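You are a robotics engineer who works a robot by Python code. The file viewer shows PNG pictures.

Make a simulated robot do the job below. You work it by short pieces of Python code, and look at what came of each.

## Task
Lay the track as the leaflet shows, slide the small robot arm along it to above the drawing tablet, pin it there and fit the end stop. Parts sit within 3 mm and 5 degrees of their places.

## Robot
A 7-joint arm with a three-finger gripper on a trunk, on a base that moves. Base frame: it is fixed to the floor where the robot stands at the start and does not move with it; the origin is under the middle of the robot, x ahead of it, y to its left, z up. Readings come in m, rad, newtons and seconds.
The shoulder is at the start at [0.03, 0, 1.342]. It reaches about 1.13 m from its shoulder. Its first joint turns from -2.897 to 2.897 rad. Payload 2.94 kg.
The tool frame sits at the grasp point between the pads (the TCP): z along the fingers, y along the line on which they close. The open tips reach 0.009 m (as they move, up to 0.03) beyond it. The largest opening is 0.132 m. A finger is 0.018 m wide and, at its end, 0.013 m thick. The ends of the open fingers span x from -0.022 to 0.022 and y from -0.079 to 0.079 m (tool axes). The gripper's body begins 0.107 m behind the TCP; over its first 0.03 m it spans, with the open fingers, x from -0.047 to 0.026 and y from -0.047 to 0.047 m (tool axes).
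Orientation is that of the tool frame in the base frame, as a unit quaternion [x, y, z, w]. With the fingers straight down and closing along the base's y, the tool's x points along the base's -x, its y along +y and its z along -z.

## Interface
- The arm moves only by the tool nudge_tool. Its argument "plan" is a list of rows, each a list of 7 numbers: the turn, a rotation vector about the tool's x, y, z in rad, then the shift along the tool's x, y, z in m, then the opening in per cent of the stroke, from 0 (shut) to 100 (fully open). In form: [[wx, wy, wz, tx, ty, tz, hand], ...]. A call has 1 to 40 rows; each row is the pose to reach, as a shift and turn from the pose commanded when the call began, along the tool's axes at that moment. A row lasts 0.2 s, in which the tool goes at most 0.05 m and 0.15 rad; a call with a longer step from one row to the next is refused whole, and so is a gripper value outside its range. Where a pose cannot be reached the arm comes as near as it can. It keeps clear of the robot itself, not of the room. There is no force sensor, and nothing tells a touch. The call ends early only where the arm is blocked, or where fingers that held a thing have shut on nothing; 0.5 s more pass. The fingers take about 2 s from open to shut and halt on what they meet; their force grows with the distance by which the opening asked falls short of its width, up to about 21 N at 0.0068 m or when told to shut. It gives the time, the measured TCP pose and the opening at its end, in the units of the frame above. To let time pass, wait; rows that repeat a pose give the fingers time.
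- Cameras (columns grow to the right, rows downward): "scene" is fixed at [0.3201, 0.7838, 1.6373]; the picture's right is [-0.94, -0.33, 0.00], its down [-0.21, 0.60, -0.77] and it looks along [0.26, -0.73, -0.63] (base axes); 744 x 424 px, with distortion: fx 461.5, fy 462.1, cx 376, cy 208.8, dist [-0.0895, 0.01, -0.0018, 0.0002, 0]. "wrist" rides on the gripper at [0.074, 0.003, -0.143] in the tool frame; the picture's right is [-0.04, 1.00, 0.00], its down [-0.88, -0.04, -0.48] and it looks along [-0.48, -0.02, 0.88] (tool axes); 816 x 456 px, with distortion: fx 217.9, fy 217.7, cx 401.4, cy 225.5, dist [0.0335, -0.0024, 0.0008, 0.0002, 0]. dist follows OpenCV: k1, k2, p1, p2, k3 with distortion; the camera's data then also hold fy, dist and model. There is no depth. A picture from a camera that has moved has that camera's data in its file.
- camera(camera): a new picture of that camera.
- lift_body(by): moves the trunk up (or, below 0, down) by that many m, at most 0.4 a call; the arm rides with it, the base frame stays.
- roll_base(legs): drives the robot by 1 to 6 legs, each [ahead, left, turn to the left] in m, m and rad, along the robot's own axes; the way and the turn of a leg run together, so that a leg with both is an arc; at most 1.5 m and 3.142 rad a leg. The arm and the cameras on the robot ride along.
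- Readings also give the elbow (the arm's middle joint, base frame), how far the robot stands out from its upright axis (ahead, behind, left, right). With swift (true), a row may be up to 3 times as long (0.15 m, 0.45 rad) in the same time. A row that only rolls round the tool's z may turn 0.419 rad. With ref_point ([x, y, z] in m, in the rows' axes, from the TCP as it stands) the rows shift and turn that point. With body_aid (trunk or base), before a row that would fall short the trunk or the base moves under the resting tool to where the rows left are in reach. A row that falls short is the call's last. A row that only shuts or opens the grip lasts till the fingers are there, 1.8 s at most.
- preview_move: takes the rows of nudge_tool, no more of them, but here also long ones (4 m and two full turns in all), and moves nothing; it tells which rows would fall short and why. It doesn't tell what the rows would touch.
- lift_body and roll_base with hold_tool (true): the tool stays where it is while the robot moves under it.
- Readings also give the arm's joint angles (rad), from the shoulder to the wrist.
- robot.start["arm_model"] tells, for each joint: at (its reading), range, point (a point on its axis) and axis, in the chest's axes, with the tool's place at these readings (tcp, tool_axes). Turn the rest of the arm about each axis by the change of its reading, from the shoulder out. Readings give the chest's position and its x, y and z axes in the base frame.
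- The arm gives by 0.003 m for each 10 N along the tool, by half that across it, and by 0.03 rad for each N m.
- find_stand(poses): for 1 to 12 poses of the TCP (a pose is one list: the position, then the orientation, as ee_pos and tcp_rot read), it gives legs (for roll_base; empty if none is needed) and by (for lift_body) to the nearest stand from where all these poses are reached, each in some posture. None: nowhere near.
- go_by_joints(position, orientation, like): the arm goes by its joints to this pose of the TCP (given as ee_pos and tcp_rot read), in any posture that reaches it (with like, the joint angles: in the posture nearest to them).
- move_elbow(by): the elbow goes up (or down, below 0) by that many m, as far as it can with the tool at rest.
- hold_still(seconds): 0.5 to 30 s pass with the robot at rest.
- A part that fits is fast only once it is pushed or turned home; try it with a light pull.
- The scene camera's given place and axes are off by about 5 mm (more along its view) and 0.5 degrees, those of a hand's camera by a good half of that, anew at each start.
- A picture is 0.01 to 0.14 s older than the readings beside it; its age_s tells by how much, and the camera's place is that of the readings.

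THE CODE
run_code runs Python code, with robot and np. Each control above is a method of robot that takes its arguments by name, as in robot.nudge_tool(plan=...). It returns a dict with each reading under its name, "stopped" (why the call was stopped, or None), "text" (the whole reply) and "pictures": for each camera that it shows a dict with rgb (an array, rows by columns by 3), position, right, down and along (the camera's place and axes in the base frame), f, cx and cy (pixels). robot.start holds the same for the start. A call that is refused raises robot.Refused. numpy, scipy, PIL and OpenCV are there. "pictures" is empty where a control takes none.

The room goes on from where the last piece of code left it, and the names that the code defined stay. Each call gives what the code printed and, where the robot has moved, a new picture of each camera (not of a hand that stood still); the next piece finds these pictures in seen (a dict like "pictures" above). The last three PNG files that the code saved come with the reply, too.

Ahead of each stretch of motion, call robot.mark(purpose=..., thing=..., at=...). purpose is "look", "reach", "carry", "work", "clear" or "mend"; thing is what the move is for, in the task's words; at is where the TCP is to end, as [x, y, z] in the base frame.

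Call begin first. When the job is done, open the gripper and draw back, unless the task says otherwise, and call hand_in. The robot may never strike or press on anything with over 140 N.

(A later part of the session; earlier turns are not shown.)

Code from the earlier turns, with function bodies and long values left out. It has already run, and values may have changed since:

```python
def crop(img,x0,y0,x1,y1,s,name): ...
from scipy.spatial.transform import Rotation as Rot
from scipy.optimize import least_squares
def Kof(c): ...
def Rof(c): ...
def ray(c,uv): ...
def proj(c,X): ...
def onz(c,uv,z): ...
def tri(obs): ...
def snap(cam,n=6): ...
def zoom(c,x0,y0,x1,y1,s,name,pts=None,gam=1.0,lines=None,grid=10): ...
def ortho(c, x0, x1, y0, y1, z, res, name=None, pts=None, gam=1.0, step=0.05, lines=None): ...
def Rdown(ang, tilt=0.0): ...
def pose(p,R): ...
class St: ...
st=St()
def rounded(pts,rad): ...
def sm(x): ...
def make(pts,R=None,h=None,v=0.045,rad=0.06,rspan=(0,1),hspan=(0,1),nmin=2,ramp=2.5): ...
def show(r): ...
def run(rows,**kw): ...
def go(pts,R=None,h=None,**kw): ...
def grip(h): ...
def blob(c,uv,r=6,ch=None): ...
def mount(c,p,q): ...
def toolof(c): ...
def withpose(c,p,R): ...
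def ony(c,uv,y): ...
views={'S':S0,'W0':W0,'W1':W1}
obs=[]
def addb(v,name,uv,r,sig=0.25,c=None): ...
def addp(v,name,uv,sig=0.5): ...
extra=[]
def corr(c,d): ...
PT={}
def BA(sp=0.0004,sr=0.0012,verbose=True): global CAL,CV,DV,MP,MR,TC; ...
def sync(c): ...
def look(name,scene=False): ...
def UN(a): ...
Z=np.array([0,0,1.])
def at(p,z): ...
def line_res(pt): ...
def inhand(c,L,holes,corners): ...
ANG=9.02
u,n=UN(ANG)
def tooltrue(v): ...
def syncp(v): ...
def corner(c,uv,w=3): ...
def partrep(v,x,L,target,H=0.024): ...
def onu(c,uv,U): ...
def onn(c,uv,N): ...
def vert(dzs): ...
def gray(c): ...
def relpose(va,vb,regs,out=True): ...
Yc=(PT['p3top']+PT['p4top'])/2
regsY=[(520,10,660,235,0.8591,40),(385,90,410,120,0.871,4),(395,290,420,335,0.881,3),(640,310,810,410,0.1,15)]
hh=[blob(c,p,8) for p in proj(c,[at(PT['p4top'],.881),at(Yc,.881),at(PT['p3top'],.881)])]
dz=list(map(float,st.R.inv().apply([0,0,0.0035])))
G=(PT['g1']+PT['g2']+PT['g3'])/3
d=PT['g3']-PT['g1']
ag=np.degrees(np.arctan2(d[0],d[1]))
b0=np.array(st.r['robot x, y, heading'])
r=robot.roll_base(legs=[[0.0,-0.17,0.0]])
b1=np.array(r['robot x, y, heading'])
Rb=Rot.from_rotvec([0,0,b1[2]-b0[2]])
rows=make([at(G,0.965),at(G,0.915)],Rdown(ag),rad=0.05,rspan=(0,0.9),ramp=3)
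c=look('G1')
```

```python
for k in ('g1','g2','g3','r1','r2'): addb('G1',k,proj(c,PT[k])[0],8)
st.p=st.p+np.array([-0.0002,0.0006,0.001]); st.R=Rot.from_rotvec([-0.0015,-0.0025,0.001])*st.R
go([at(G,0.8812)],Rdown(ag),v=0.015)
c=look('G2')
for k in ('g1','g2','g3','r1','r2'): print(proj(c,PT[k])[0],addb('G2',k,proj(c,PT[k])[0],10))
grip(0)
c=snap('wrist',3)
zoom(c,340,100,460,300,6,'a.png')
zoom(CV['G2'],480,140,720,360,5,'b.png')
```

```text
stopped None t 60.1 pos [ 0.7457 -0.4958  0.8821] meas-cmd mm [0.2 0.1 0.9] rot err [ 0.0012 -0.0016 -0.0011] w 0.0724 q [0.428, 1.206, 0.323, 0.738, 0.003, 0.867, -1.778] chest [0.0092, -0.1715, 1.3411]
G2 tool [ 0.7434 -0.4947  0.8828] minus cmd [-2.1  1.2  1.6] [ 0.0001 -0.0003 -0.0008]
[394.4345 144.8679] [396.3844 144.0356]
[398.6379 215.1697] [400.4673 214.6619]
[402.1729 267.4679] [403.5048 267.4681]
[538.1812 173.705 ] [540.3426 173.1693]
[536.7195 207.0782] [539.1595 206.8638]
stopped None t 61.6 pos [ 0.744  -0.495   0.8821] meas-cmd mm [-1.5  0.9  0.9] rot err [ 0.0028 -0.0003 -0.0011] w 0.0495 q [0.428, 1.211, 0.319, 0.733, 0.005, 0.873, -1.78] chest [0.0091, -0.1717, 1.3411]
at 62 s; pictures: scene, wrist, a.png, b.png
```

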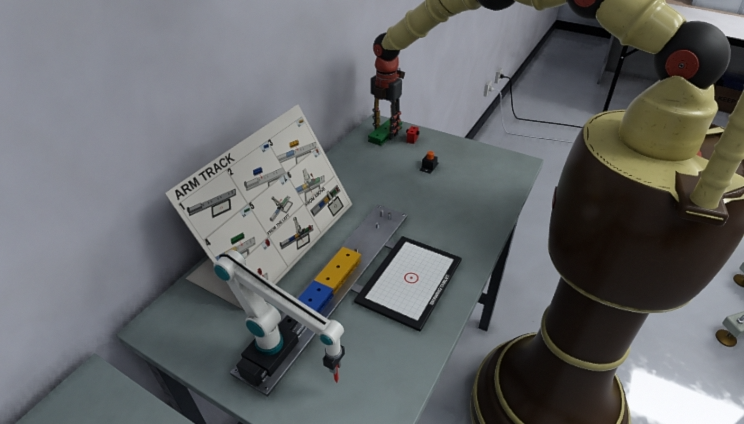

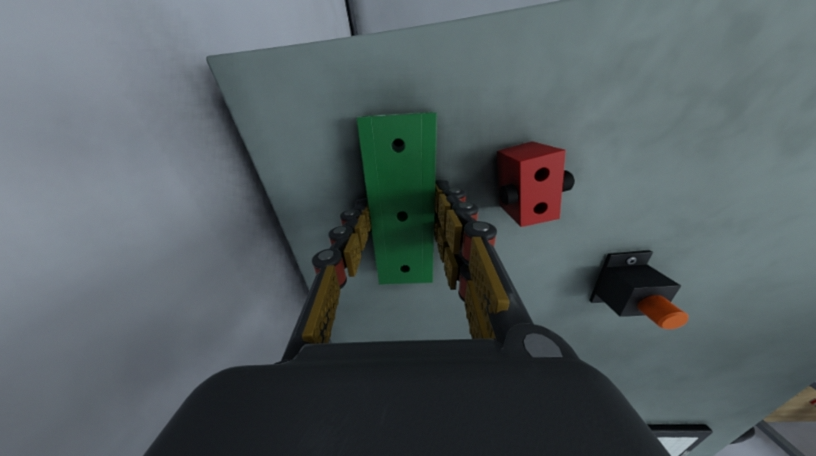

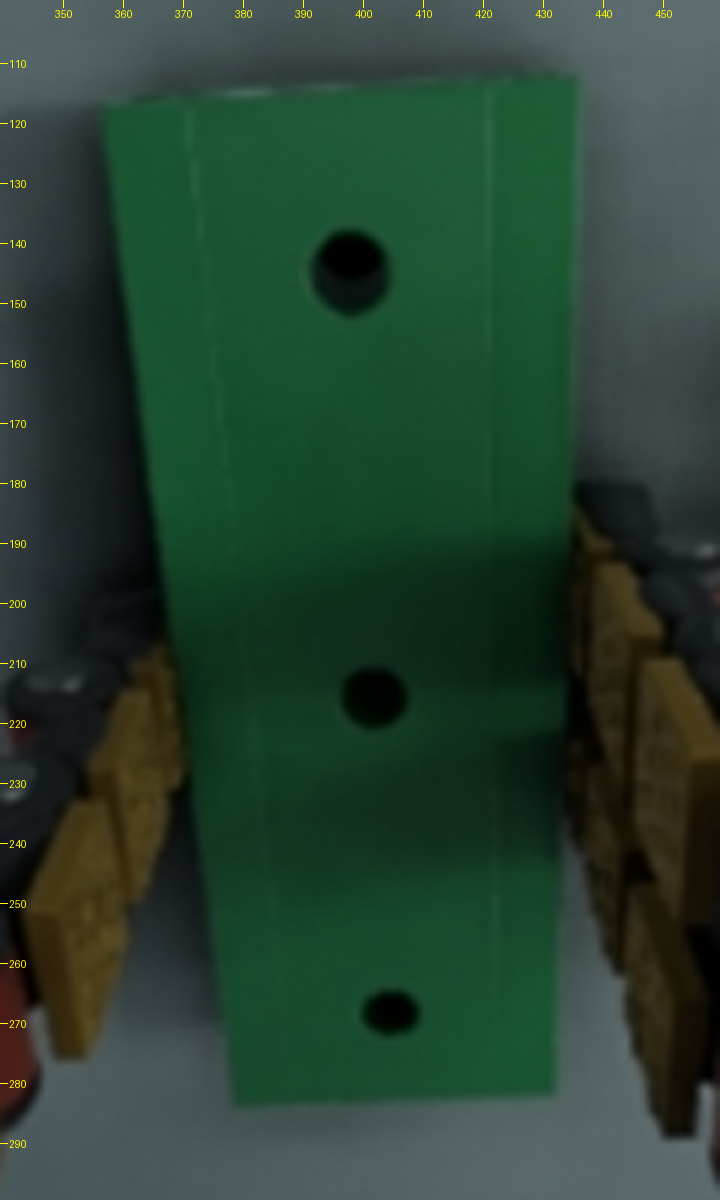

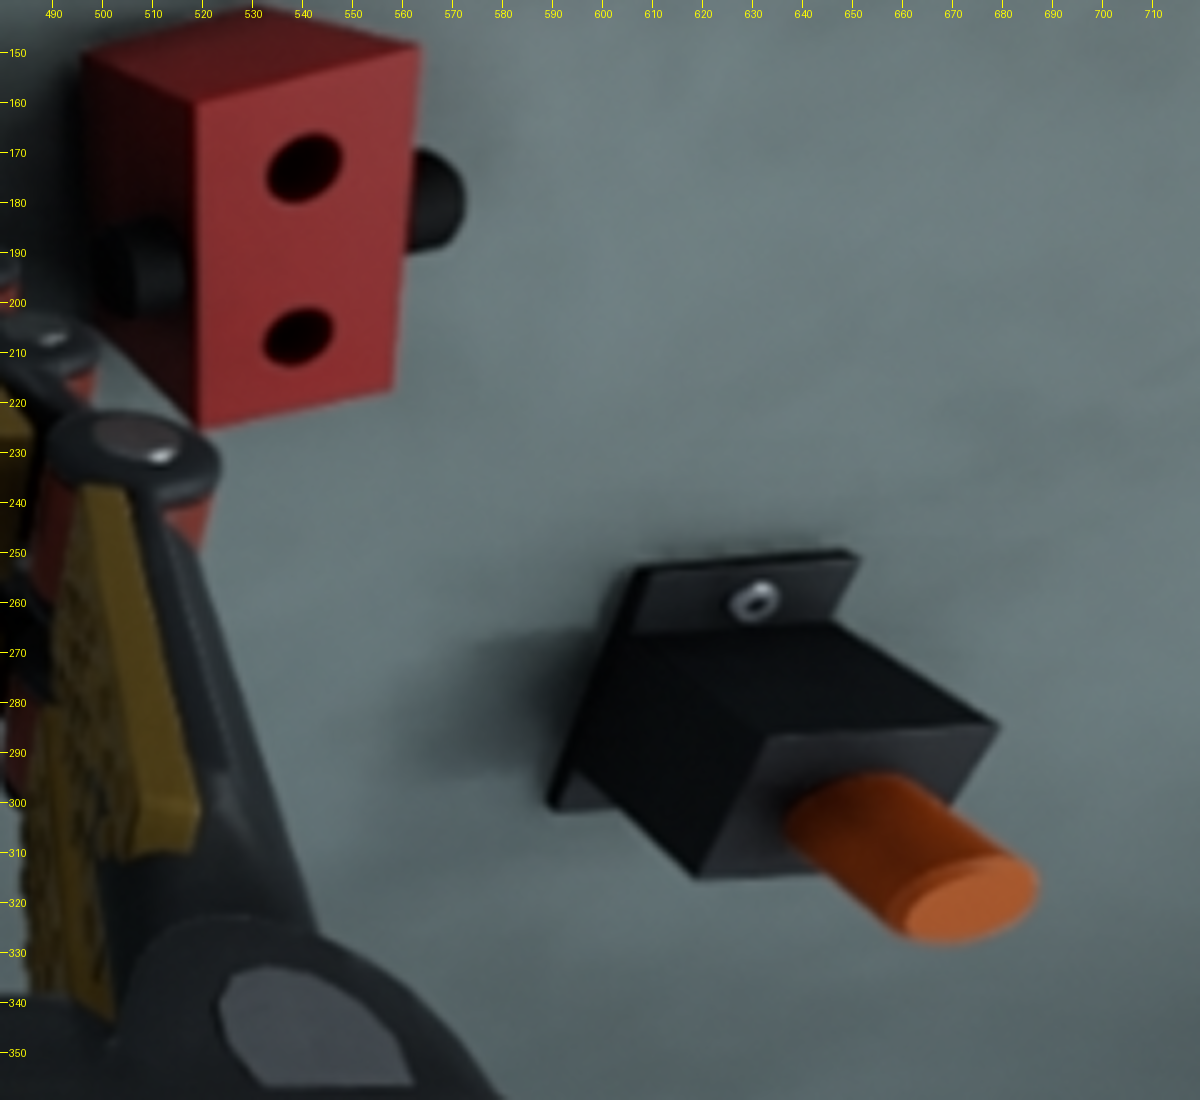

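```python
hg=[blob(c,p,9) for p in[(398,145),(401.8,215.7),(404.5,268.2)]]; print(hg)
xg=inhand(c,0.14,hg,[(356.3,116.5),(436.3,111.7),(431.9,281.8),(378.3,283.9)])
Gc=(PT['p5top']+PT['p6top'])/2; print(Gc)
lb=onz(CV['S'],(352,204),0.847); print('leaflet',lb,onu(CV['S'],(298,104.5),lb@u))
T=Gc+(xg[0]-0.0006)*u+xg[1]*n
robot.mark(purpose='carry',thing='green track piece',at=list(at(T,0.891)))
go([at(st.p,0.955),[0.645,-0.17,0.955],at(T,0.95),at(T,0.9195)],Rdown(ANG),rad=[0.045,0.1,0.045],rspan=(0.1,0.9),ramp=4)
c=look('G3'); d=partrep('G3',xg,0.14,Gc)
print([blob(c,p,9) for p in hg])
zoom(c,350,30,450,130,10,'a.png',grid=5)
```

```text
[array([397.9936, 144.8812]), array([401.9457, 215.5782]), array([404.6864, 268.2947])]
in hand [ 0.0008 -0.      0.0104  0.0027  0.0018  0.0011] cost 2.7224783811790143
[0.6167 0.0162 0.8709]
leaflet [ 0.708  -0.1109  0.847 ] [ 0.8557 -0.1343  1.1077]
stopped None t 66.3 pos [0.6186 0.0174 0.9199] meas-cmd mm [1.9 1.  0.4] rot err [ 0.0002  0.0028 -0.0039] w 0.0495 q [-0.305, 0.684, 0.632, 1.304, 0.005, 0.518, -1.108] chest [0.0086, -0.1658, 1.3396]
G3 tool [0.6176 0.0168 0.9208] minus cmd [0.9 0.4 1.3] [ 0.0002  0.003  -0.0044]
 hole off u,n mm: -0.15 0.49  z bottom 0.8865
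 hole off u,n mm: -0.15 1.06  z bottom 0.8863
[array([397.6882, 145.3337]), array([401.9278, 215.6557]), array([404.6332, 268.1741])]
at 66 s; pictures: scene, wrist, a.png
```

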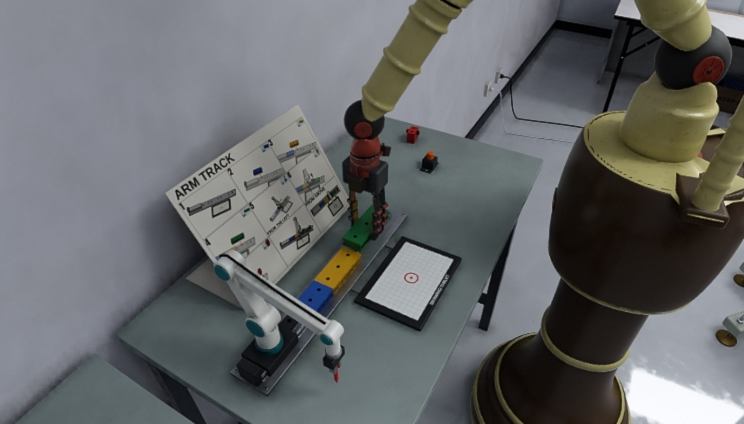

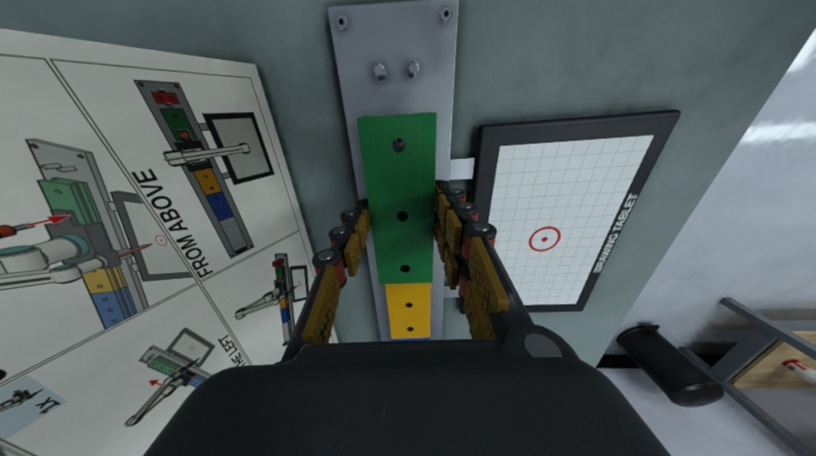

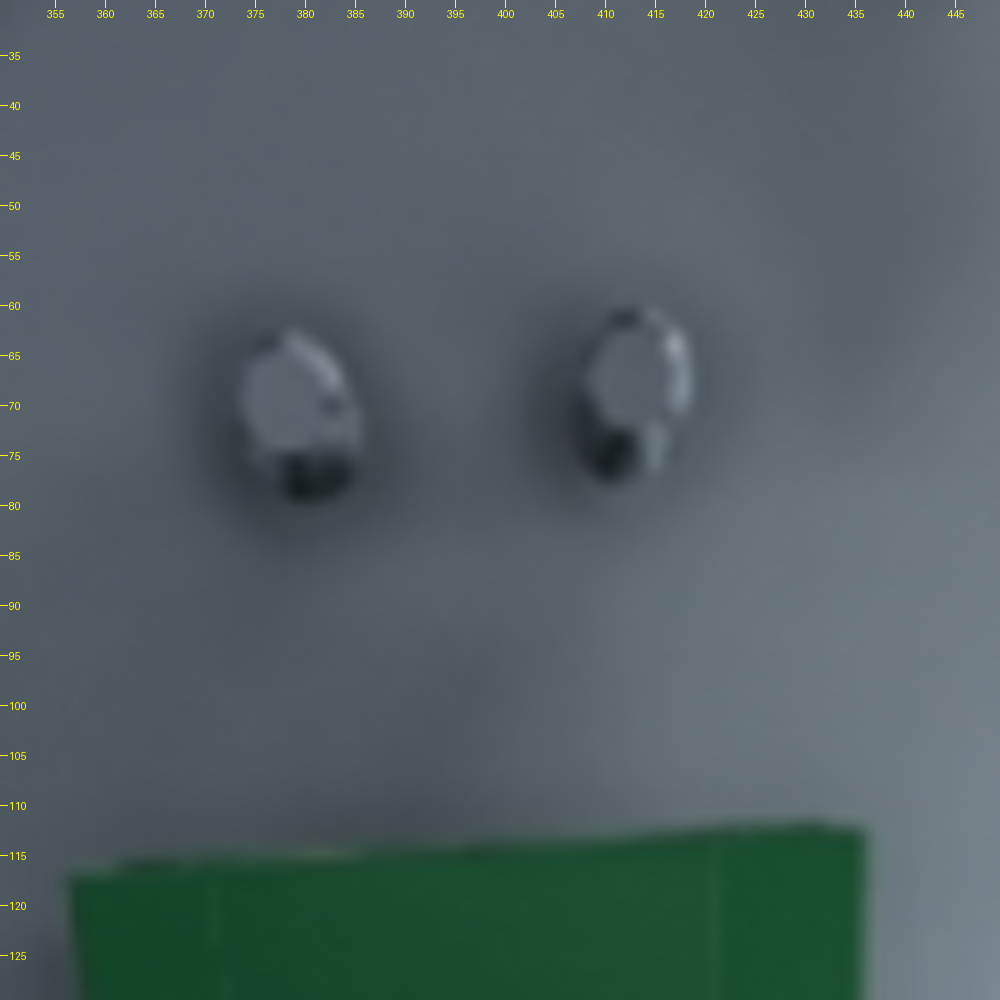

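```python
addp('G3','s1',(378.1,69.2),.4); addp('G3','s2',(412.9,67.0),.4)
addp('G3','tab',blob(c,proj(c,PT['tab'])[0],6,ch=1),.3)
for k in('tA','tB','tD'): q=corner(c,proj(c,PT[k])[0]); print(k,proj(c,PT[k])[0],q); addp('G3',k,q,.7)
S6=snap('scene',4)
for k,P_,sp_ in(('Y1',PT['p3top'],(327.5,278.1)),('Y2',Yc,(337.6,266.1))):
    PT.setdefault(k,at(P_,.881)); addb('G3',k,proj(c,at(P_,.881))[0],6,.3); addp('S',k,blob(S6,sp_,3.5),.3)
extra.append(lambda pt:np.array([pt['Y1'][2]-pt['B2'][2],pt['Y2'][2]-pt['B2'][2],pt['s1'][2]-pt['s2'][2],pt['r1'][2]-pt['r2'][2]])/0.0003)
BA(sp=0.0006,verbose=False)
for k in('Y1','Y2','s1','s2','r1','r2','p3top','p5top','p6top'): print(k,PT[k],(PT[k]@u).round(4),(PT[k]@n).round(4))
Gc=(PT['p5top']+PT['p6top'])/2
d=partrep('G3',xg,0.14,Gc); print(tooltrue('G3')[0]-st.p)
```

```text
tA [498.7134 146.1625] [499.6274 145.6093]
tB [652.8152 135.1944] [653.3362 134.7868]
tD [574.7095 303.7427] [575.27   303.4556]
cost 26.58645948486571 n 221 scene [ 0.0013  0.0075 -0.0054 -0.0014 -0.0054 -0.0095] hand [ 0.0009 -0.0014 -0.0009  0.0005 -0.0053  0.0054]
Y1 [0.644  0.1867 0.8811] 0.2854 0.6068
Y2 [0.6373 0.1452 0.881 ] 0.2433 0.6067
s1 [ 0.6137 -0.0815  0.8755] 0.0157 0.6189
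s2 [ 0.5899 -0.0776  0.8755] 0.0158 0.5948
r1 [ 0.6499 -0.5064  0.8854] -0.3982 0.7213
r2 [ 0.6502 -0.4825  0.8854] -0.3746 0.7178
p3top [0.6438 0.1867 0.8707] 0.2853 0.6065
p5top [0.6248 0.0676 0.8707] 0.1647 0.6065
p6top [ 0.6084 -0.0353  0.8707] 0.0605 0.6064
 hole off u,n mm: 0.23 0.97  z bottom 0.8864
 hole off u,n mm: 0.22 1.57  z bottom 0.8862
[0.0014 0.0006 0.0012]
at 66 s; pictures: none, as the robot has not moved
```

```python
def refine(v,names,quiet=False):
    c=corr(views[v],CAL[6:12]); X=[];U=[];W=[]
    ref={ (o[1]):o for o in obs if o[0]==REFV}
    for k in names:
        p=proj(c,PT[k])[0]
        if not(15<p[0]<800 and 15<p[1]<334): continue
        q=corner(c,p) if k in('tA','tB','tD','tabc') else blob(c,p,7,ch=1 if k=='tab' else None)
        if k in ref: q=q-(ref[k][2]-proj(CV[REFV],PT[k])[0])
        X.append(PT[k]);U.append(q);W.append(0.5 if k[0]=='t' and k!='tab' else 0.2)
    W=np.array(W)[:,None]
    s=least_squares(lambda d:np.r_[((proj(corr(c,d),X)-U)/W).ravel(),d[:3]/0.0007,d[3:]/0.0012],np.zeros(6),x_scale=0.001,loss='soft_l1')
    CV[v]=corr(c,s.x); print(' refine',s.x,'cost',round(s.cost,1),len(X),'tool-cmd',((tooltrue(v)[0]-st.p)*1e3).round(1)); return CV[v]
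REFV='G3'; FE=['tA','tB','tD','tab','Y1','Y2']
d=-0.0008*u-0.0010*n
go([st.p+d-0.002*Z,st.p+d-0.0115*Z],Rot.from_rotvec([0,0,0.004])*st.R,v=0.004,nmin=5,rad=0.001)
look('G4'); c=refine('G4',FE); d=partrep('G4',xg,0.14,Gc); print([blob(c,p,9) for p in hg])
zoom(c,350,40,450,165,8,'a.png',grid=5,pts=proj(c,[PT['s1'],PT['s2'],PT['p6top']]))
```

```text
stopped None t 67.7 pos [0.6174 0.0164 0.9088] meas-cmd mm [1.8 0.6 0.8] rot err [-0.0011  0.0043  0.0005] w 0.0495 q [-0.305, 0.705, 0.637, 1.293, 0.002, 0.504, -1.114] chest [0.0085, -0.1659, 1.3396]
G4 tool [0.616  0.0157 0.9076] minus cmd [ 0.4 -0.  -0.4] [-0.0024  0.0042 -0.0012]
 refine [-0.0003  0.0008 -0.0006 -0.0009 -0.     -0.0004] cost 1.5 5 tool-cmd [0.8 0.4 0.5]
 hole off u,n mm: -0.95 -0.25  z bottom 0.8743
 hole off u,n mm: -0.95 -0.46  z bottom 0.8739
[array([397.9501, 145.0312]), array([401.9234, 215.6462]), array([404.6432, 268.1631])]
at 68 s; pictures: scene, wrist, a.png
```

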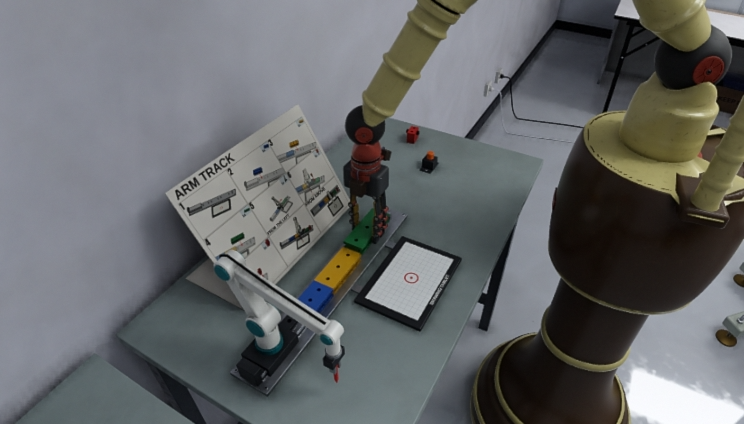

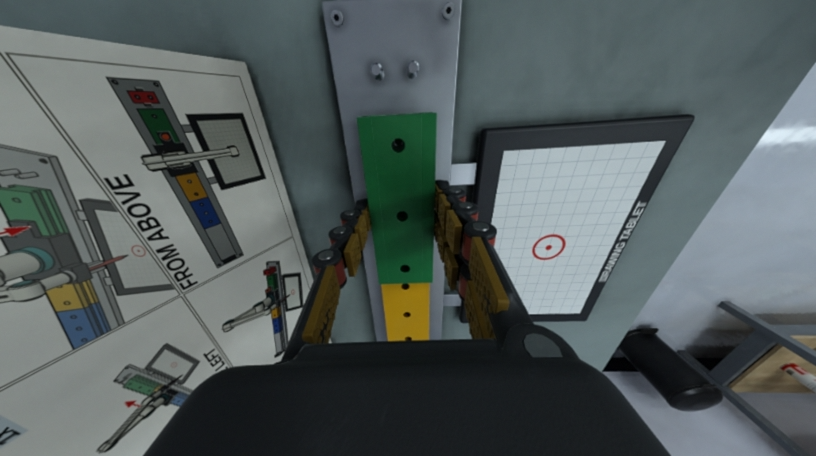

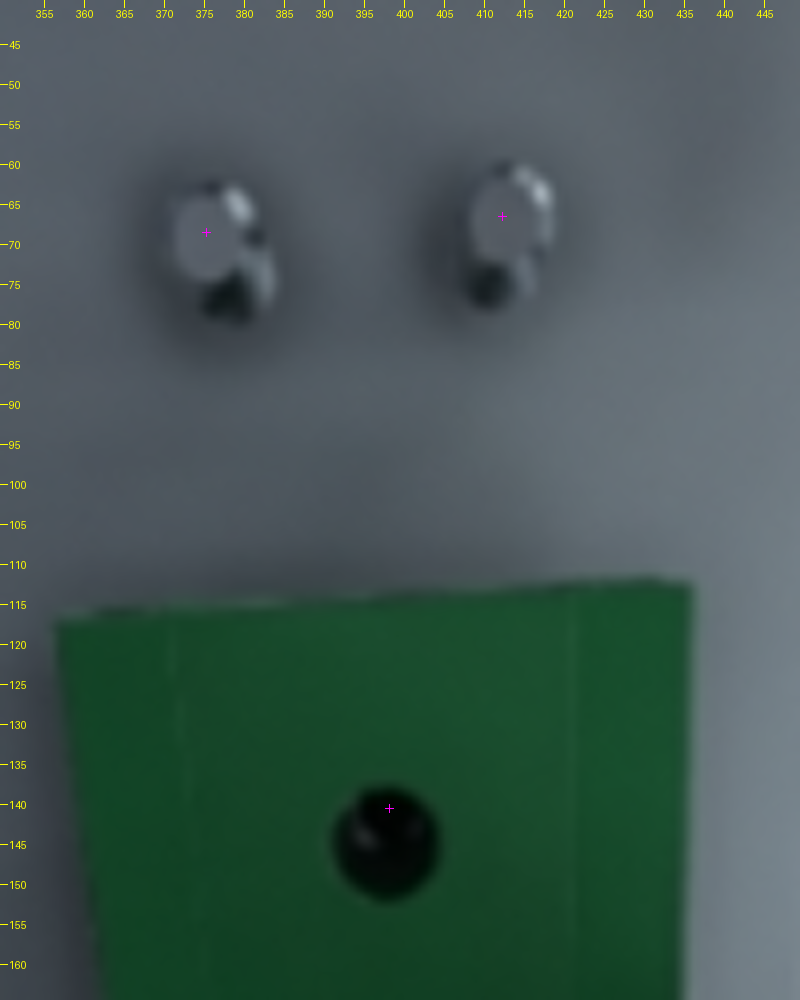

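```python
d=0.0008*u+0.0003*n
go([st.p+d-0.001*Z,st.p+d-0.009*Z],v=0.003,nmin=5,rad=0.001)
look('G5'); c=refine('G5',FE); d=partrep('G5',xg,0.14,Gc); h=[blob(c,p,9) for p in hg]; print(h)
if tooltrue('G5')[0][2]-st.p[2]<0.002 and np.abs(np.array(h)-hg).max()<0.8:
    robot.mark(purpose='work',thing='green track piece',at=list(at(T,0.891)))
    go([at(st.p,0.8845)],v=0.004)
    look('G6'); c=refine('G6',FE); d=partrep('G6',xg,0.14,Gc); print([blob(c,p,9) for p in hg])
zoom(c,360,250,450,340,10,'a.png',grid=5,gam=.7)
```

```text
stopped None t 69.0 pos [0.6174 0.0181 0.8987] meas-cmd mm [ 1.4  1.6 -0.3] rot err [-0.0024  0.0059  0.0005] w 0.0495 q [-0.305, 0.723, 0.639, 1.281, 0.003, 0.496, -1.115] chest [0.0088, -0.1658, 1.3396]
G5 tool [0.6167 0.0176 0.8982] minus cmd [ 0.7  1.1 -0.8] [-0.0001  0.0052 -0.0006]
 refine [-0.0002 -0.0005 -0.0009  0.0003 -0.0001 -0.0001] cost 1.2 5 tool-cmd [ 0.7  0.1 -0.2]
 hole off u,n mm: -0.46 0.02  z bottom 0.8645
 hole off u,n mm: -0.46 -0.23  z bottom 0.8642
[array([397.869 , 144.9705]), array([401.934 , 215.6527]), array([404.6344, 268.1702])]
stopped None t 70.5 pos [0.6174 0.0166 0.8914] meas-cmd mm [1.4 0.1 6.9] rot err [ 0.0015  0.0013 -0.0023] w 0.0495 q [-0.307, 0.745, 0.639, 1.265, 0.002, 0.492, -1.112] chest [0.0055, -0.1656, 1.3417]
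G6 tool [0.6154 0.0174 0.8905] minus cmd [-0.6  0.9  6. ] [-0.0003  0.0024 -0.0035]
 refine [-0.0011  0.0002 -0.0008 -0.0004 -0.0001 -0.0003] cost 2.1 5 tool-cmd [0.5 0.5 6.9]
 hole off u,n mm: -0.11 -0.30  z bottom 0.8571
 hole off u,n mm: -0.11 -0.26  z bottom 0.8569
[array([397.8496, 144.717 ]), array([402.0084, 215.5015]), array([404.6757, 268.2979])]
at 71 s; pictures: scene, wrist, a.png
```

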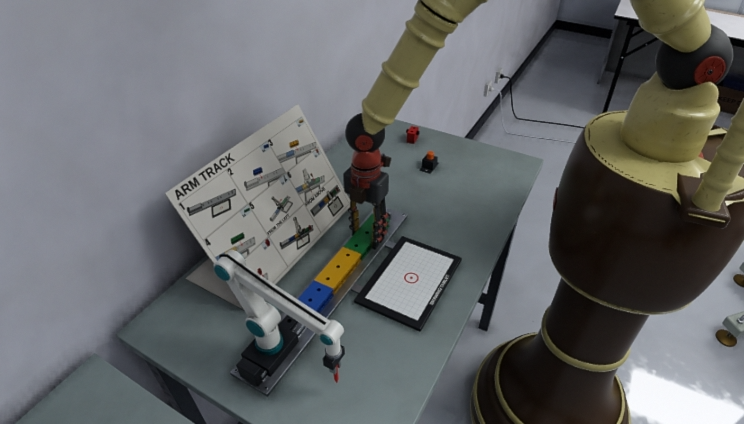

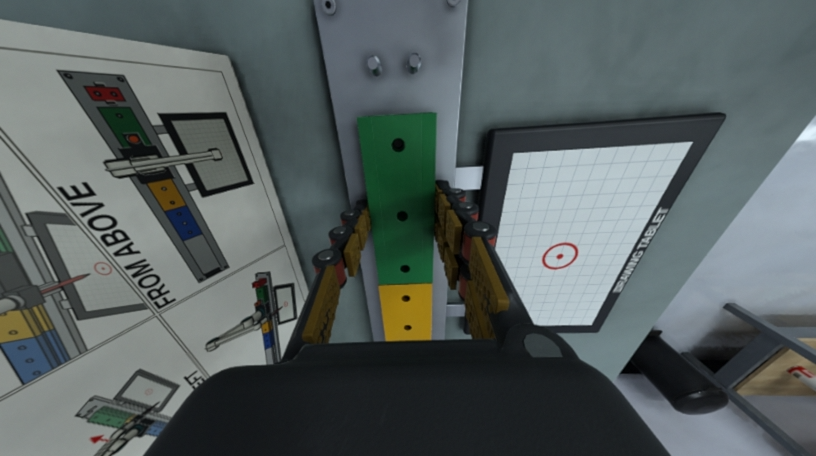

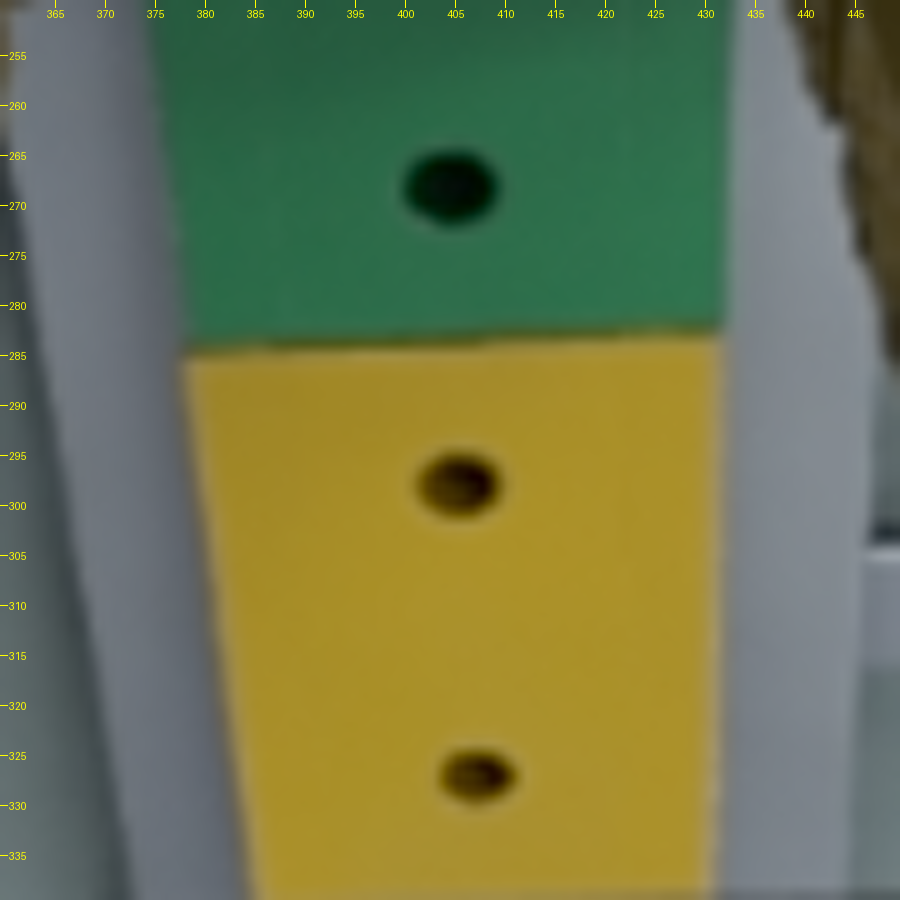

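```python
Ac=PT['lughole']+0.0615*u; print(Ac,(PT['pentip']-Ac)@u,(PT['pentip']-Ac)@n,PT['pentip'][2],'tab-Gc',(PT['tab']-Gc)@u,(PT['tab']-Gc)@n, 'lug n',PT['lughole']@n)
def rel(p): return np.array([(p-Ac)@u,(p-Ac)@n,p[2]]).round(4)
print('shoulder +u disc',rel(onn(CV['S'],(254.8,328),Ac@n)),'-u disc',rel(onn(CV['W0'],(789.5,359),Ac@n)))
for nm,uv in(('elbow',(221.5,272.5)),('wrist',(326,339))):
    print(nm,[rel(onu(CV['S'],uv,Ac@u+w)) for w in(0.018,0.025)])
print('rear corners',rel(onz(CV['S'],(240.5,354),.8917)),rel(onz(CV['S'],(268,368),.8917)))
Rg=Rdown(ANG,35); tip=at(Ac-0.012*u,0.874); Tg=tip-0.032*Rg.apply([0,0,1]); print(Tg,rel(Tg))
for nm,p in {'palm':[-.047,0,-.107],'palm2':[-.047,0,-.18],'cam':[.095,0,-.13],'lowtip':[.022,0,.032],'knuckle':[-.025,0,-.05]}.items(): print(nm,rel(Tg+Rg.apply(p)))
rows=make([at(st.p,0.96),Tg-0.07*Rg.apply([0,0,1]),Tg],Rg,68)
print(robot.preview_move(plan=rows+[list(rows[-1][:3])+list(map(float,st.R.inv().apply(Tg-(PT['lughole']-Gc)@u*u-st.p)))+[68.]])['text'])
print('green centre hole',onz(CV['G6'],blob(views['G6'],hg[1],9),0.881),Gc)
```

```text
[0.6751 0.3836 0.8913] 0.0007233536998562391 -0.1499899734860943 0.8797449555923607 tab-Gc 0.06198748641603159 -0.15024815983329604 lug n 0.606624686580208
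shoulder +u disc [ 0.0227 -0.      0.9653] -u disc [-0.0216  0.      0.9663]
elbow [array([0.018 , 0.0509, 1.0764]), array([0.025 , 0.0409, 1.0882])]
wrist [array([ 0.018 , -0.1525,  1.035 ]), array([ 0.025 , -0.1582,  1.0478])]
rear corners [0.0463 0.031  0.8917] [ 0.0438 -0.032   0.8917]
[0.6703 0.3536 0.9002] [-0.0304  0.      0.9002]
palm [-0.0532  0.      1.0148]
palm2 [-0.0951  0.      1.0746]
cam [-0.1827  0.      0.9522]
lowtip [-0.03    0.      0.8614]
knuckle [-0.0386  0.      0.9555]
every row is in reach
green centre hole [0.6161 0.0161 0.881 ] [0.6166 0.0162 0.8707]
at 71 s; pictures: scene, wrist
```

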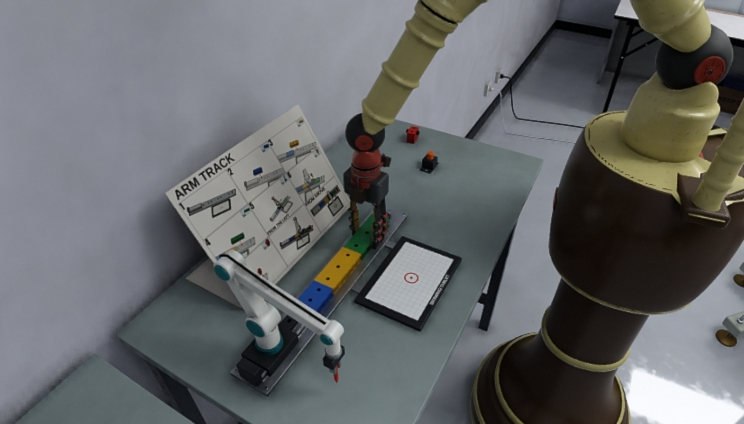

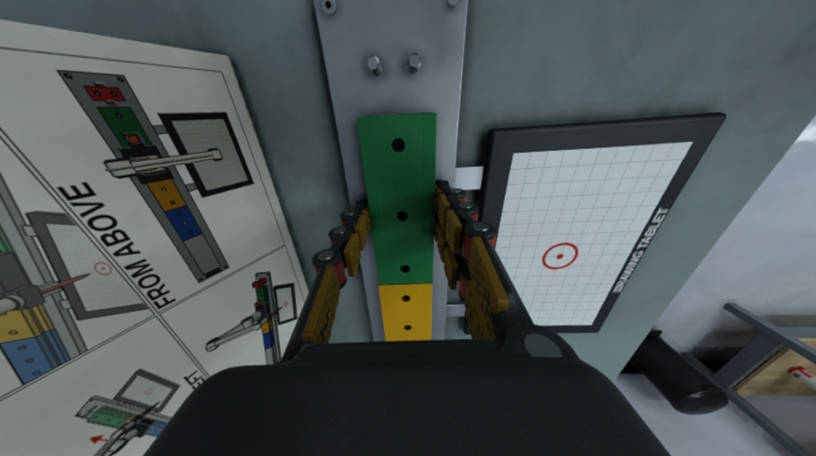

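```python
robot.mark(purpose='clear',thing='green track piece',at=list(at(st.p,0.93)))
dz=list(map(float,st.R.inv().apply([0,0,0.006])))
run([[0,0,0]+dz+[0.],[0,0,0]+dz+[55.]])
assert st.r['width']>0.068
for v in('G4','G5','G6'): views.pop(v)
robot.mark(purpose='reach',thing='small robot arm',at=list(Tg))
zg=Rg.apply([0,0,1]); pre=Tg-0.055*zg
st.p=st.p+np.array([0.0006,0.0003,0])
go([at(st.p,0.96),at(pre-0.012*u,0.962),pre],Rg,66,rad=[0.045,0.03],rspan=(0.12,0.9),hspan=(0.2,0.7),ramp=3)
c=look('C1')
print(proj(c,[PT['lughole'],PT['B1'],PT['B2'],PT['B3']]))
zoom(c,320,60,490,340,4,'a.png',pts=proj(c,[PT['lughole'],PT['B1'],PT['B2'],PT['B3']]),gam=.7)
```

```text
stopped None t 71.9 pos [0.6173 0.0168 0.8914] meas-cmd mm [1.3 0.3 0.9] rot err [-0.0011  0.0043 -0.0023] w 0.0725 q [-0.307, 0.74, 0.641, 1.271, 0.002, 0.489, -1.11] chest [0.0082, -0.1651, 1.3405]
stopped None t 74.7 pos [0.666  0.3244 0.9439] meas-cmd mm [ 0.6  2.  -1.4] rot err [-0.0028  0.0007 -0.0042] w 0.0868 q [-0.51, 0.84, 0.7, 0.894, 1.049, 0.545, -1.784] chest [0.0067, -0.1626, 1.3411]
C1 tool [0.6654 0.3229 0.943 ] minus cmd [-0.   0.5 -2.2] [-0.0022  0.001  -0.0036]
[[399.9624 168.2432]
 [396.9237 119.985 ]
 [393.4095  69.4847]
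 [387.5792 -15.7613]]
at 75 s; pictures: scene, wrist, a.png
```

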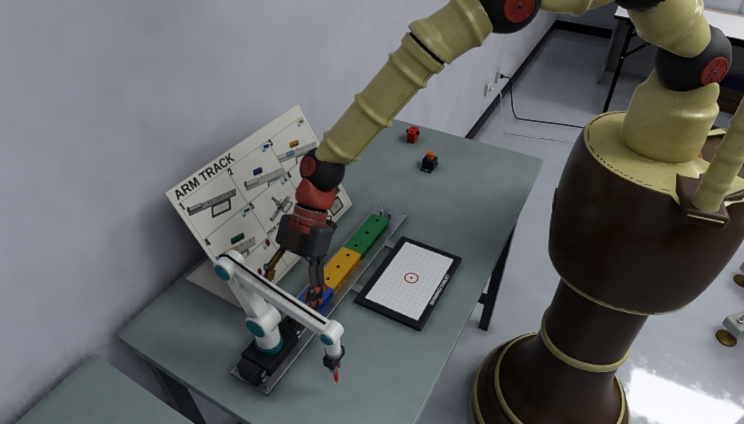

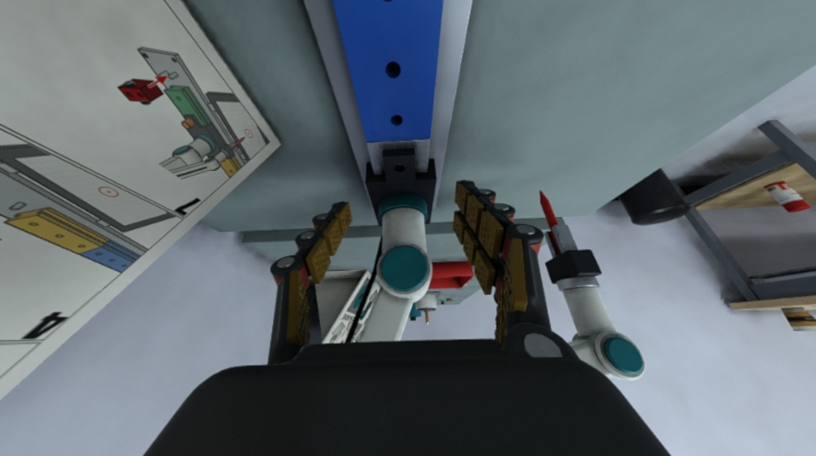

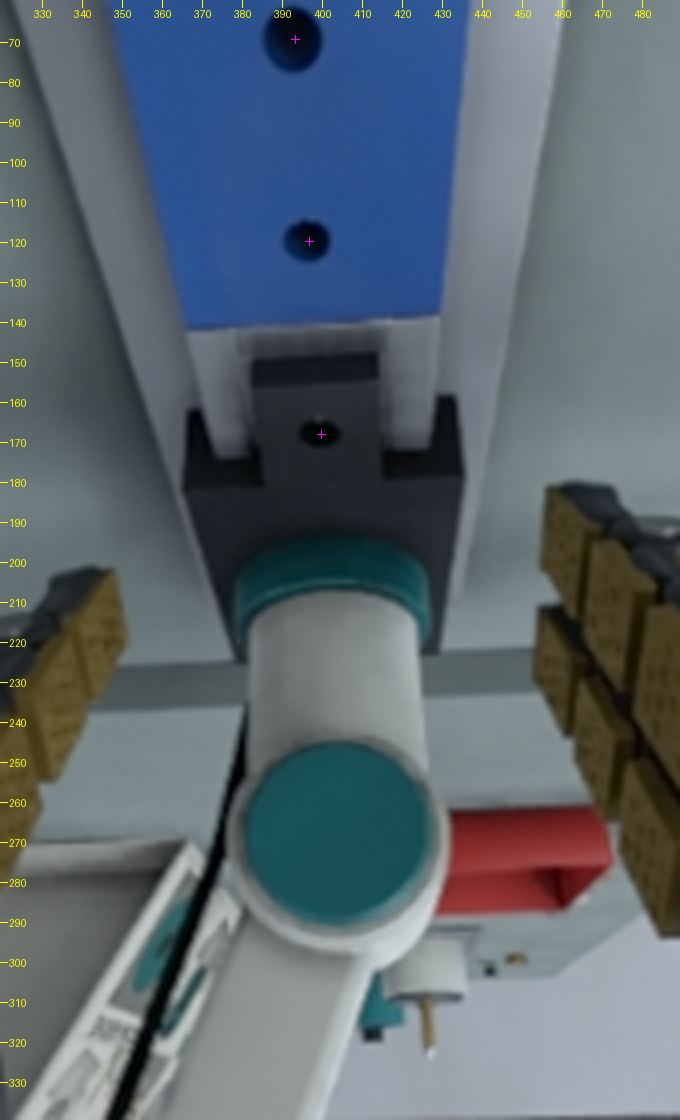

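```python
addb('C1','B1',proj(c,PT['B1'])[0],9,.4); addb('C1','B2',proj(c,PT['B2'])[0],12,.4); addb('C1','lughole',proj(c,PT['lughole'])[0],8,.4)
go([Tg+0.001*Z-0.0003*u],Rot.from_rotvec([0,0,0.002])*Rg,v=0.018)
c=look('C2')
p,R=tooltrue('C2'); print(rel(p),rel(p+R.apply([.022,0,.032])))
print(proj(c,[PT['lughole'],PT['B1']]),blob(c,proj(c,PT['lughole'])[0],10),blob(c,proj(c,PT['B1'])[0],13))
```

```text
stopped None t 76.3 pos [0.6707 0.3545 0.9015] meas-cmd mm [0.4 1.2 0.3] rot err [-0.0028 -0.0001 -0.0035] w 0.0868 q [-0.543, 0.988, 0.646, 0.787, 1.038, 0.531, -1.744] chest [0.0066, -0.1622, 1.3411]
C2 tool [0.6696 0.3521 0.8999] minus cmd [-0.7 -1.2 -1.3] [-0.003  -0.0009 -0.0041]
[-0.0319 -0.0005  0.8999] [-0.0317 -0.0004  0.861 ]
[[398.6732 189.1953]
 [394.1621 126.5343]] [399.6003 188.8974] [395.4224 125.3331]
at 76 s; pictures: scene, wrist
```

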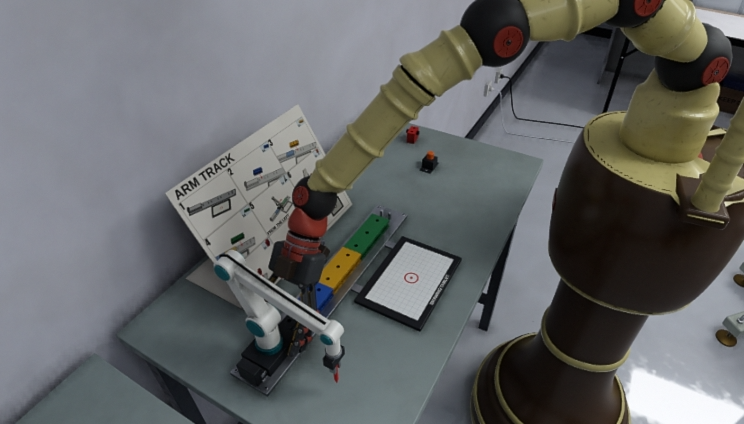

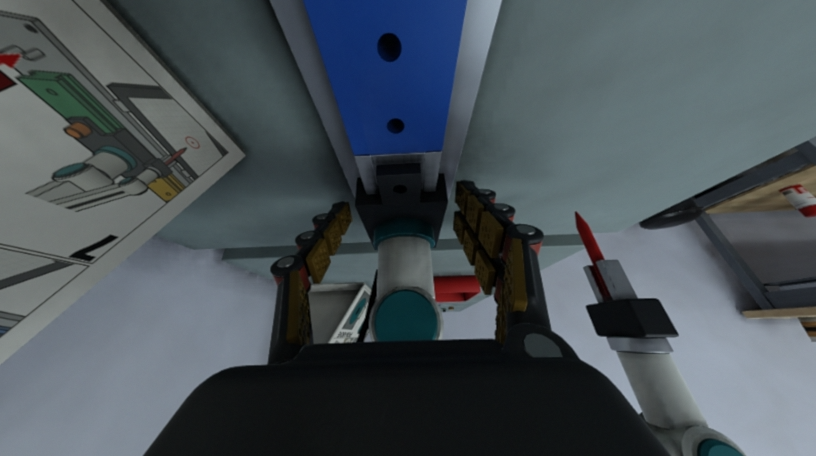

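```python
grip(44)
c=look('C3'); l0=blob(c,proj(c,PT['lughole'])[0],10); print(l0)
D=(PT['lughole']-Gc)@u; Tend=st.p-D*u; print(D,Tend)
assert 0.060<st.r['width']<0.067
robot.mark(purpose='work',thing='small robot arm',at=list(Tend))
go([st.p-0.075*u-0.0005*Z],v=0.012)
c=look('C4'); print(blob(c,l0,10))
```

```text
stopped None t 78.3 pos [0.6707 0.3542 0.9012] meas-cmd mm [ 0.4  0.9 -0. ] rot err [-0.009   0.0012 -0.0061] w 0.066 q [-0.543, 0.993, 0.639, 0.785, 1.03, 0.534, -1.733] chest [0.0058, -0.1628, 1.3411]
C3 tool [0.6706 0.3537 0.8993] minus cmd [ 0.3  0.4 -1.9] [-0.0042  0.0009 -0.0033]
[399.2663 189.9039]
0.31052227667394466 [0.6216 0.0466 0.9012]
stopped None t 80.9 pos [0.657  0.2802 0.8999] meas-cmd mm [-1.5  1.  -0.8] rot err [-0.0073  0.0001 -0.008 ] w 0.0657 q [-0.457, 0.833, 0.81, 0.86, 1.131, 0.538, -1.927] chest [0.0089, -0.1632, 1.3399]
C4 tool [0.6572 0.2791 0.8993] minus cmd [-1.3 -0.1 -1.4] [-0.0057  0.0014 -0.0073]
[399.3485 189.5584]
at 81 s; pictures: scene, wrist
```

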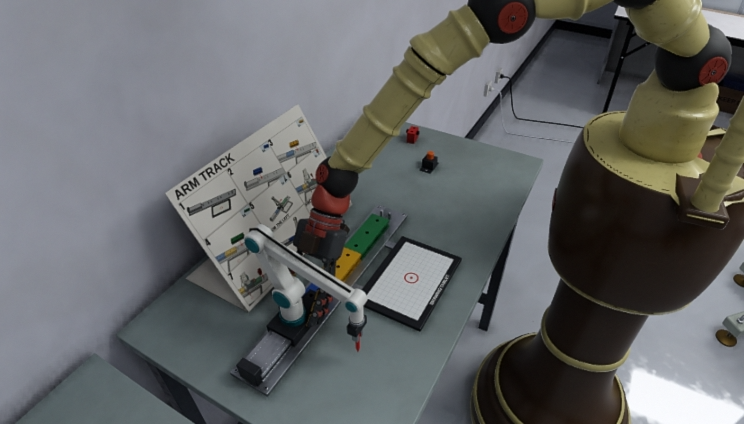

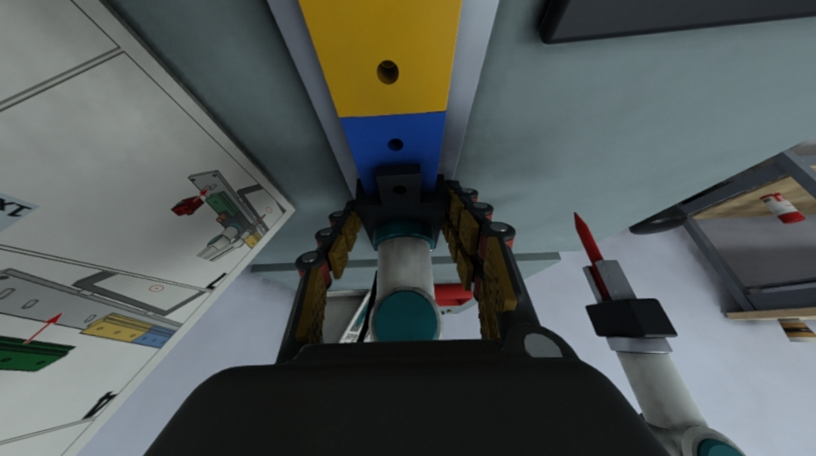

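```python
go([Tend-0.0003*Z+0.0003*n],v=0.02,ramp=3.5)
c=look('C5'); print(blob(c,l0,10))
Gh=at(Gc-0.0003*n-0.0001*u,0.881); G1h=Gh-0.052*u
q=blob(c,proj(c,G1h)[0],14); print(proj(c,G1h),q)
a=onz(c,blob(c,l0,10),PT['lughole'][2]); b=onz(c,q,0.881); print('lug - near hole: u',(a-b)@u,'n',(a-b)@n,' lug-Gh',(a-Gh)@u,(a-Gh)@n)
for v in('C2','C3'):
    cc=CV[v]; a=onz(cc,blob(cc,l0,10),PT['lughole'][2]); b=onz(cc,blob(cc,proj(cc,PT['B1'])[0],13),0.881); print(v,(a-b)@u,(a-b)@n,'ref',(PT['lughole']-PT['B1'])@u)
zoom(c,330,60,640,260,4,'a.png',gam=.7,pts=[q,blob(c,l0,10)])
```

```text
stopped None t 84.5 pos [0.6213 0.0469 0.9001] meas-cmd mm [-0.6  0.3 -0.8] rot err [-0.0073 -0.0007 -0.0053] w 0.0657 q [-0.113, 0.559, 1.079, 1.037, 1.175, 0.637, -2.337] chest [0.0086, -0.1654, 1.3409]
C5 tool [0.6208 0.0459 0.8996] minus cmd [-1.1 -0.7 -1.3] [-0.0049  0.001  -0.0034]
[399.6656 189.5496]
[[392.0343  97.8556]] [390.8378 100.6242]
lug - near hole: u 0.05139057069216806 n -0.0010158414752342282  lug-Gh 0.0005884744705223397 -0.0003871020163416669
C2 0.03830247637521486 0.00015718205156120446 ref 0.03792633322927738
C3 0.03841018578382248 0.0004898742780211419 ref 0.03792633322927738
at 84 s; pictures: scene, wrist, a.png
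```

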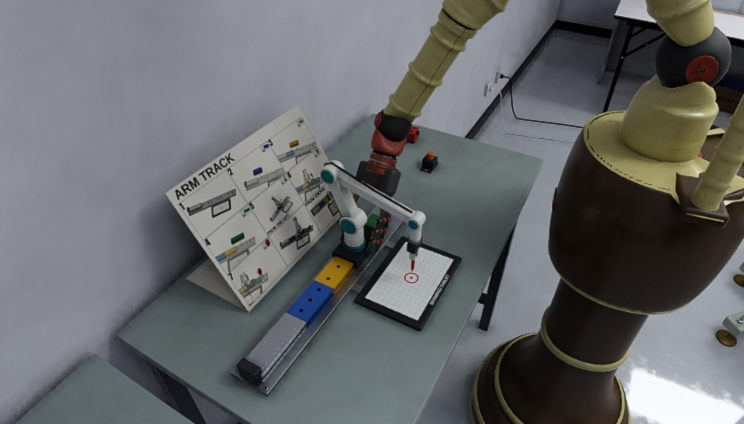

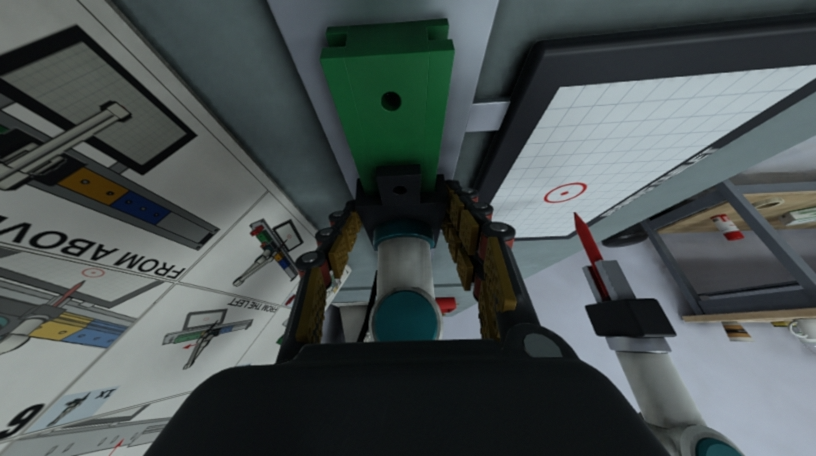

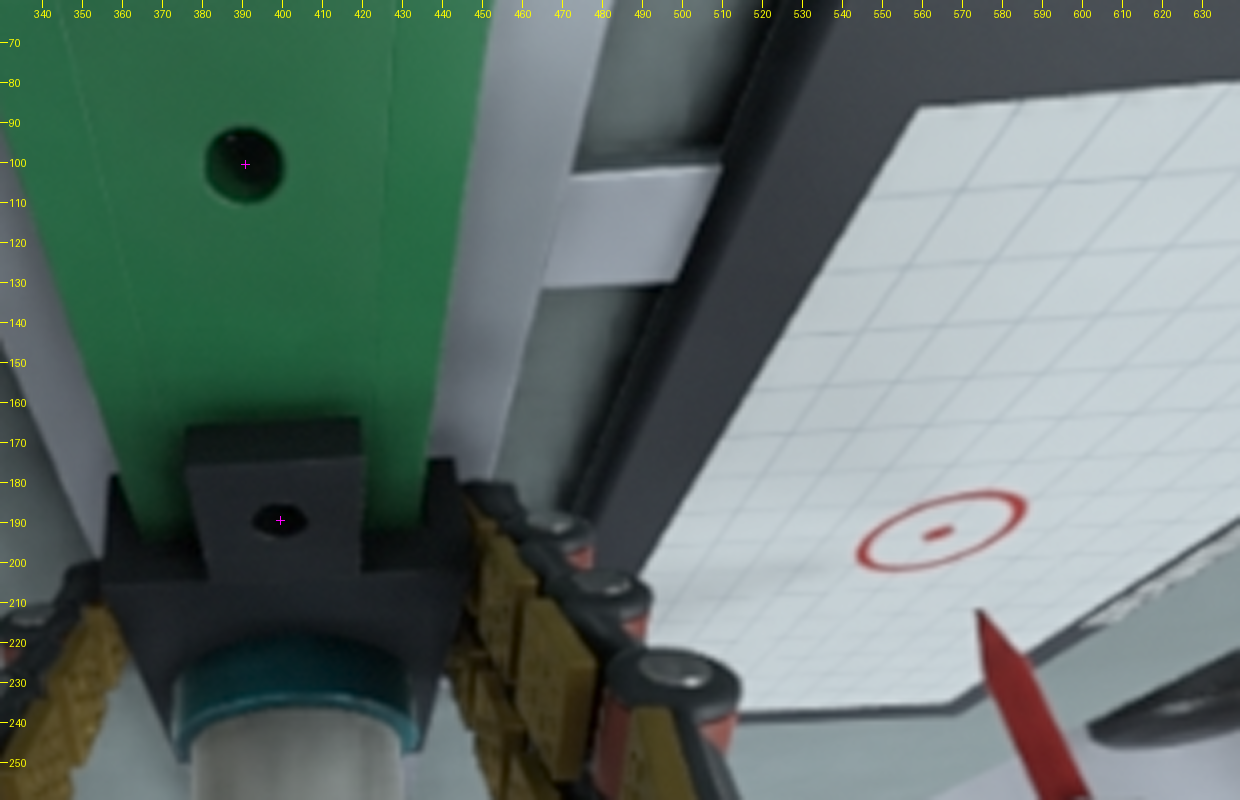

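```python
def edgex(c,y,x,w=5,ch=0):
    row=c['fl'][y-1:y+2,x-w:x+w+1,ch].mean(0); a=row[:2].mean(); b=row[-2:].mean()
    return x-w-0.5+np.sum((row-b)/(a-b))
for v,c0 in(('C3',PT['B2']),('C4',PT['Y1']),('C5',Gh)):
    cc=CV[v]; out=[]
    for y in(70,85,100,125,140):
        P_=onz(cc,(393,y),0.881); P_=P_-((P_-c0)@n)*n; E=[]
        for s in(1,-1):
            q=proj(cc,P_+s*0.025*n)[0]; yy=int(round(q[1])); x=edgex(cc,yy,int(round(q[0])),ch=0 if v!='C4' or y>115 else 2); E.append(onz(cc,(x,yy),0.881))
        out.append([P_@u,(E[0]-E[1])@n,(E[0]+E[1])@n/2])
    print(v,np.array(out)*1e3, 'lug n',onz(cc,blob(cc,l0,10),PT['lughole'][2])@n*1e3)
for k in('tab',): addp('C5',k,blob(c,(563.8,192.7),7,ch=1),.3)
for k in('tA','tD'): q=corner(c,proj(c,PT[k])[0]); print(k,proj(c,PT[k])[0],q); addp('C5',k,q,.7)
for v in('C2','C3'):
    addb(v,'B1',proj(CV[v],PT['B1'])[0],13,.4); addb(v,'B2',proj(CV[v],PT['B2'])[0],20,.6)
addb('C2','lughole',l0,10,.3)
BA(sp=0.0006,verbose=False); print(PT['lughole'],PT['B1'],PT['B2'])
c=CV['C5']; a=onz(c,blob(c,l0,10),PT['lughole'][2]); b=onz(c,(390.6,100.8),PT['B2'][2]); print((a-b)@u,(a-b)@n,(a-Gh)@u,(b-G1h)@u,(b-G1h)@n,tooltrue('C5')[0],tooltrue('C3')[0])
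```

```text
C3 [[361.2334  50.2695 606.7208]
 [366.7822  50.2219 606.6621]
 [373.059   50.2304 606.6937]
 [385.5615  50.2532 606.643 ]
 [394.6316  50.1505 606.6761]] lug n 606.9797035769637
C4 [[285.6318  50.1486 606.4082]
 [291.1868  50.2884 606.4569]
 [297.4692  50.3987 606.4748]
 [309.9789  50.4473 606.1711]
 [319.0508  50.5215 606.2194]] lug n 605.2603842997086
C5 [[ 49.6505  50.1035 606.9372]
 [ 55.2184  50.0937 606.9013]
 [ 61.5163  50.0892 606.8724]
 [ 74.0587  50.0151 606.8011]
 [ 83.1562  50.1999 606.7745]] lug n 605.7961234328267
tA [561.2395  84.202 ] [559.5914  86.5947]
tD [566.6791 234.7273] [566.6791 234.7273]
cost 45.02841741191723 n 243 scene [ 0.001   0.0078 -0.0054 -0.0011 -0.0054 -0.0094] hand [ 0.0007 -0.0011 -0.0009 -0.0001 -0.005   0.0054]
  big C5 tab [0.42 1.5 ]
  big C5 tA [-0.65 -1.55]
[0.6656 0.323  0.8918] [0.6595 0.2856 0.8812] [0.6545 0.2538 0.8812]
0.05173449468403538 -0.0011582083333294654 0.0014385583222290119 0.0017040636381936204 0.0006416100612967198 [0.6206 0.0456 0.9008] [0.6706 0.353  0.8991]
at 84 s; pictures: none, as the robot has not moved
```

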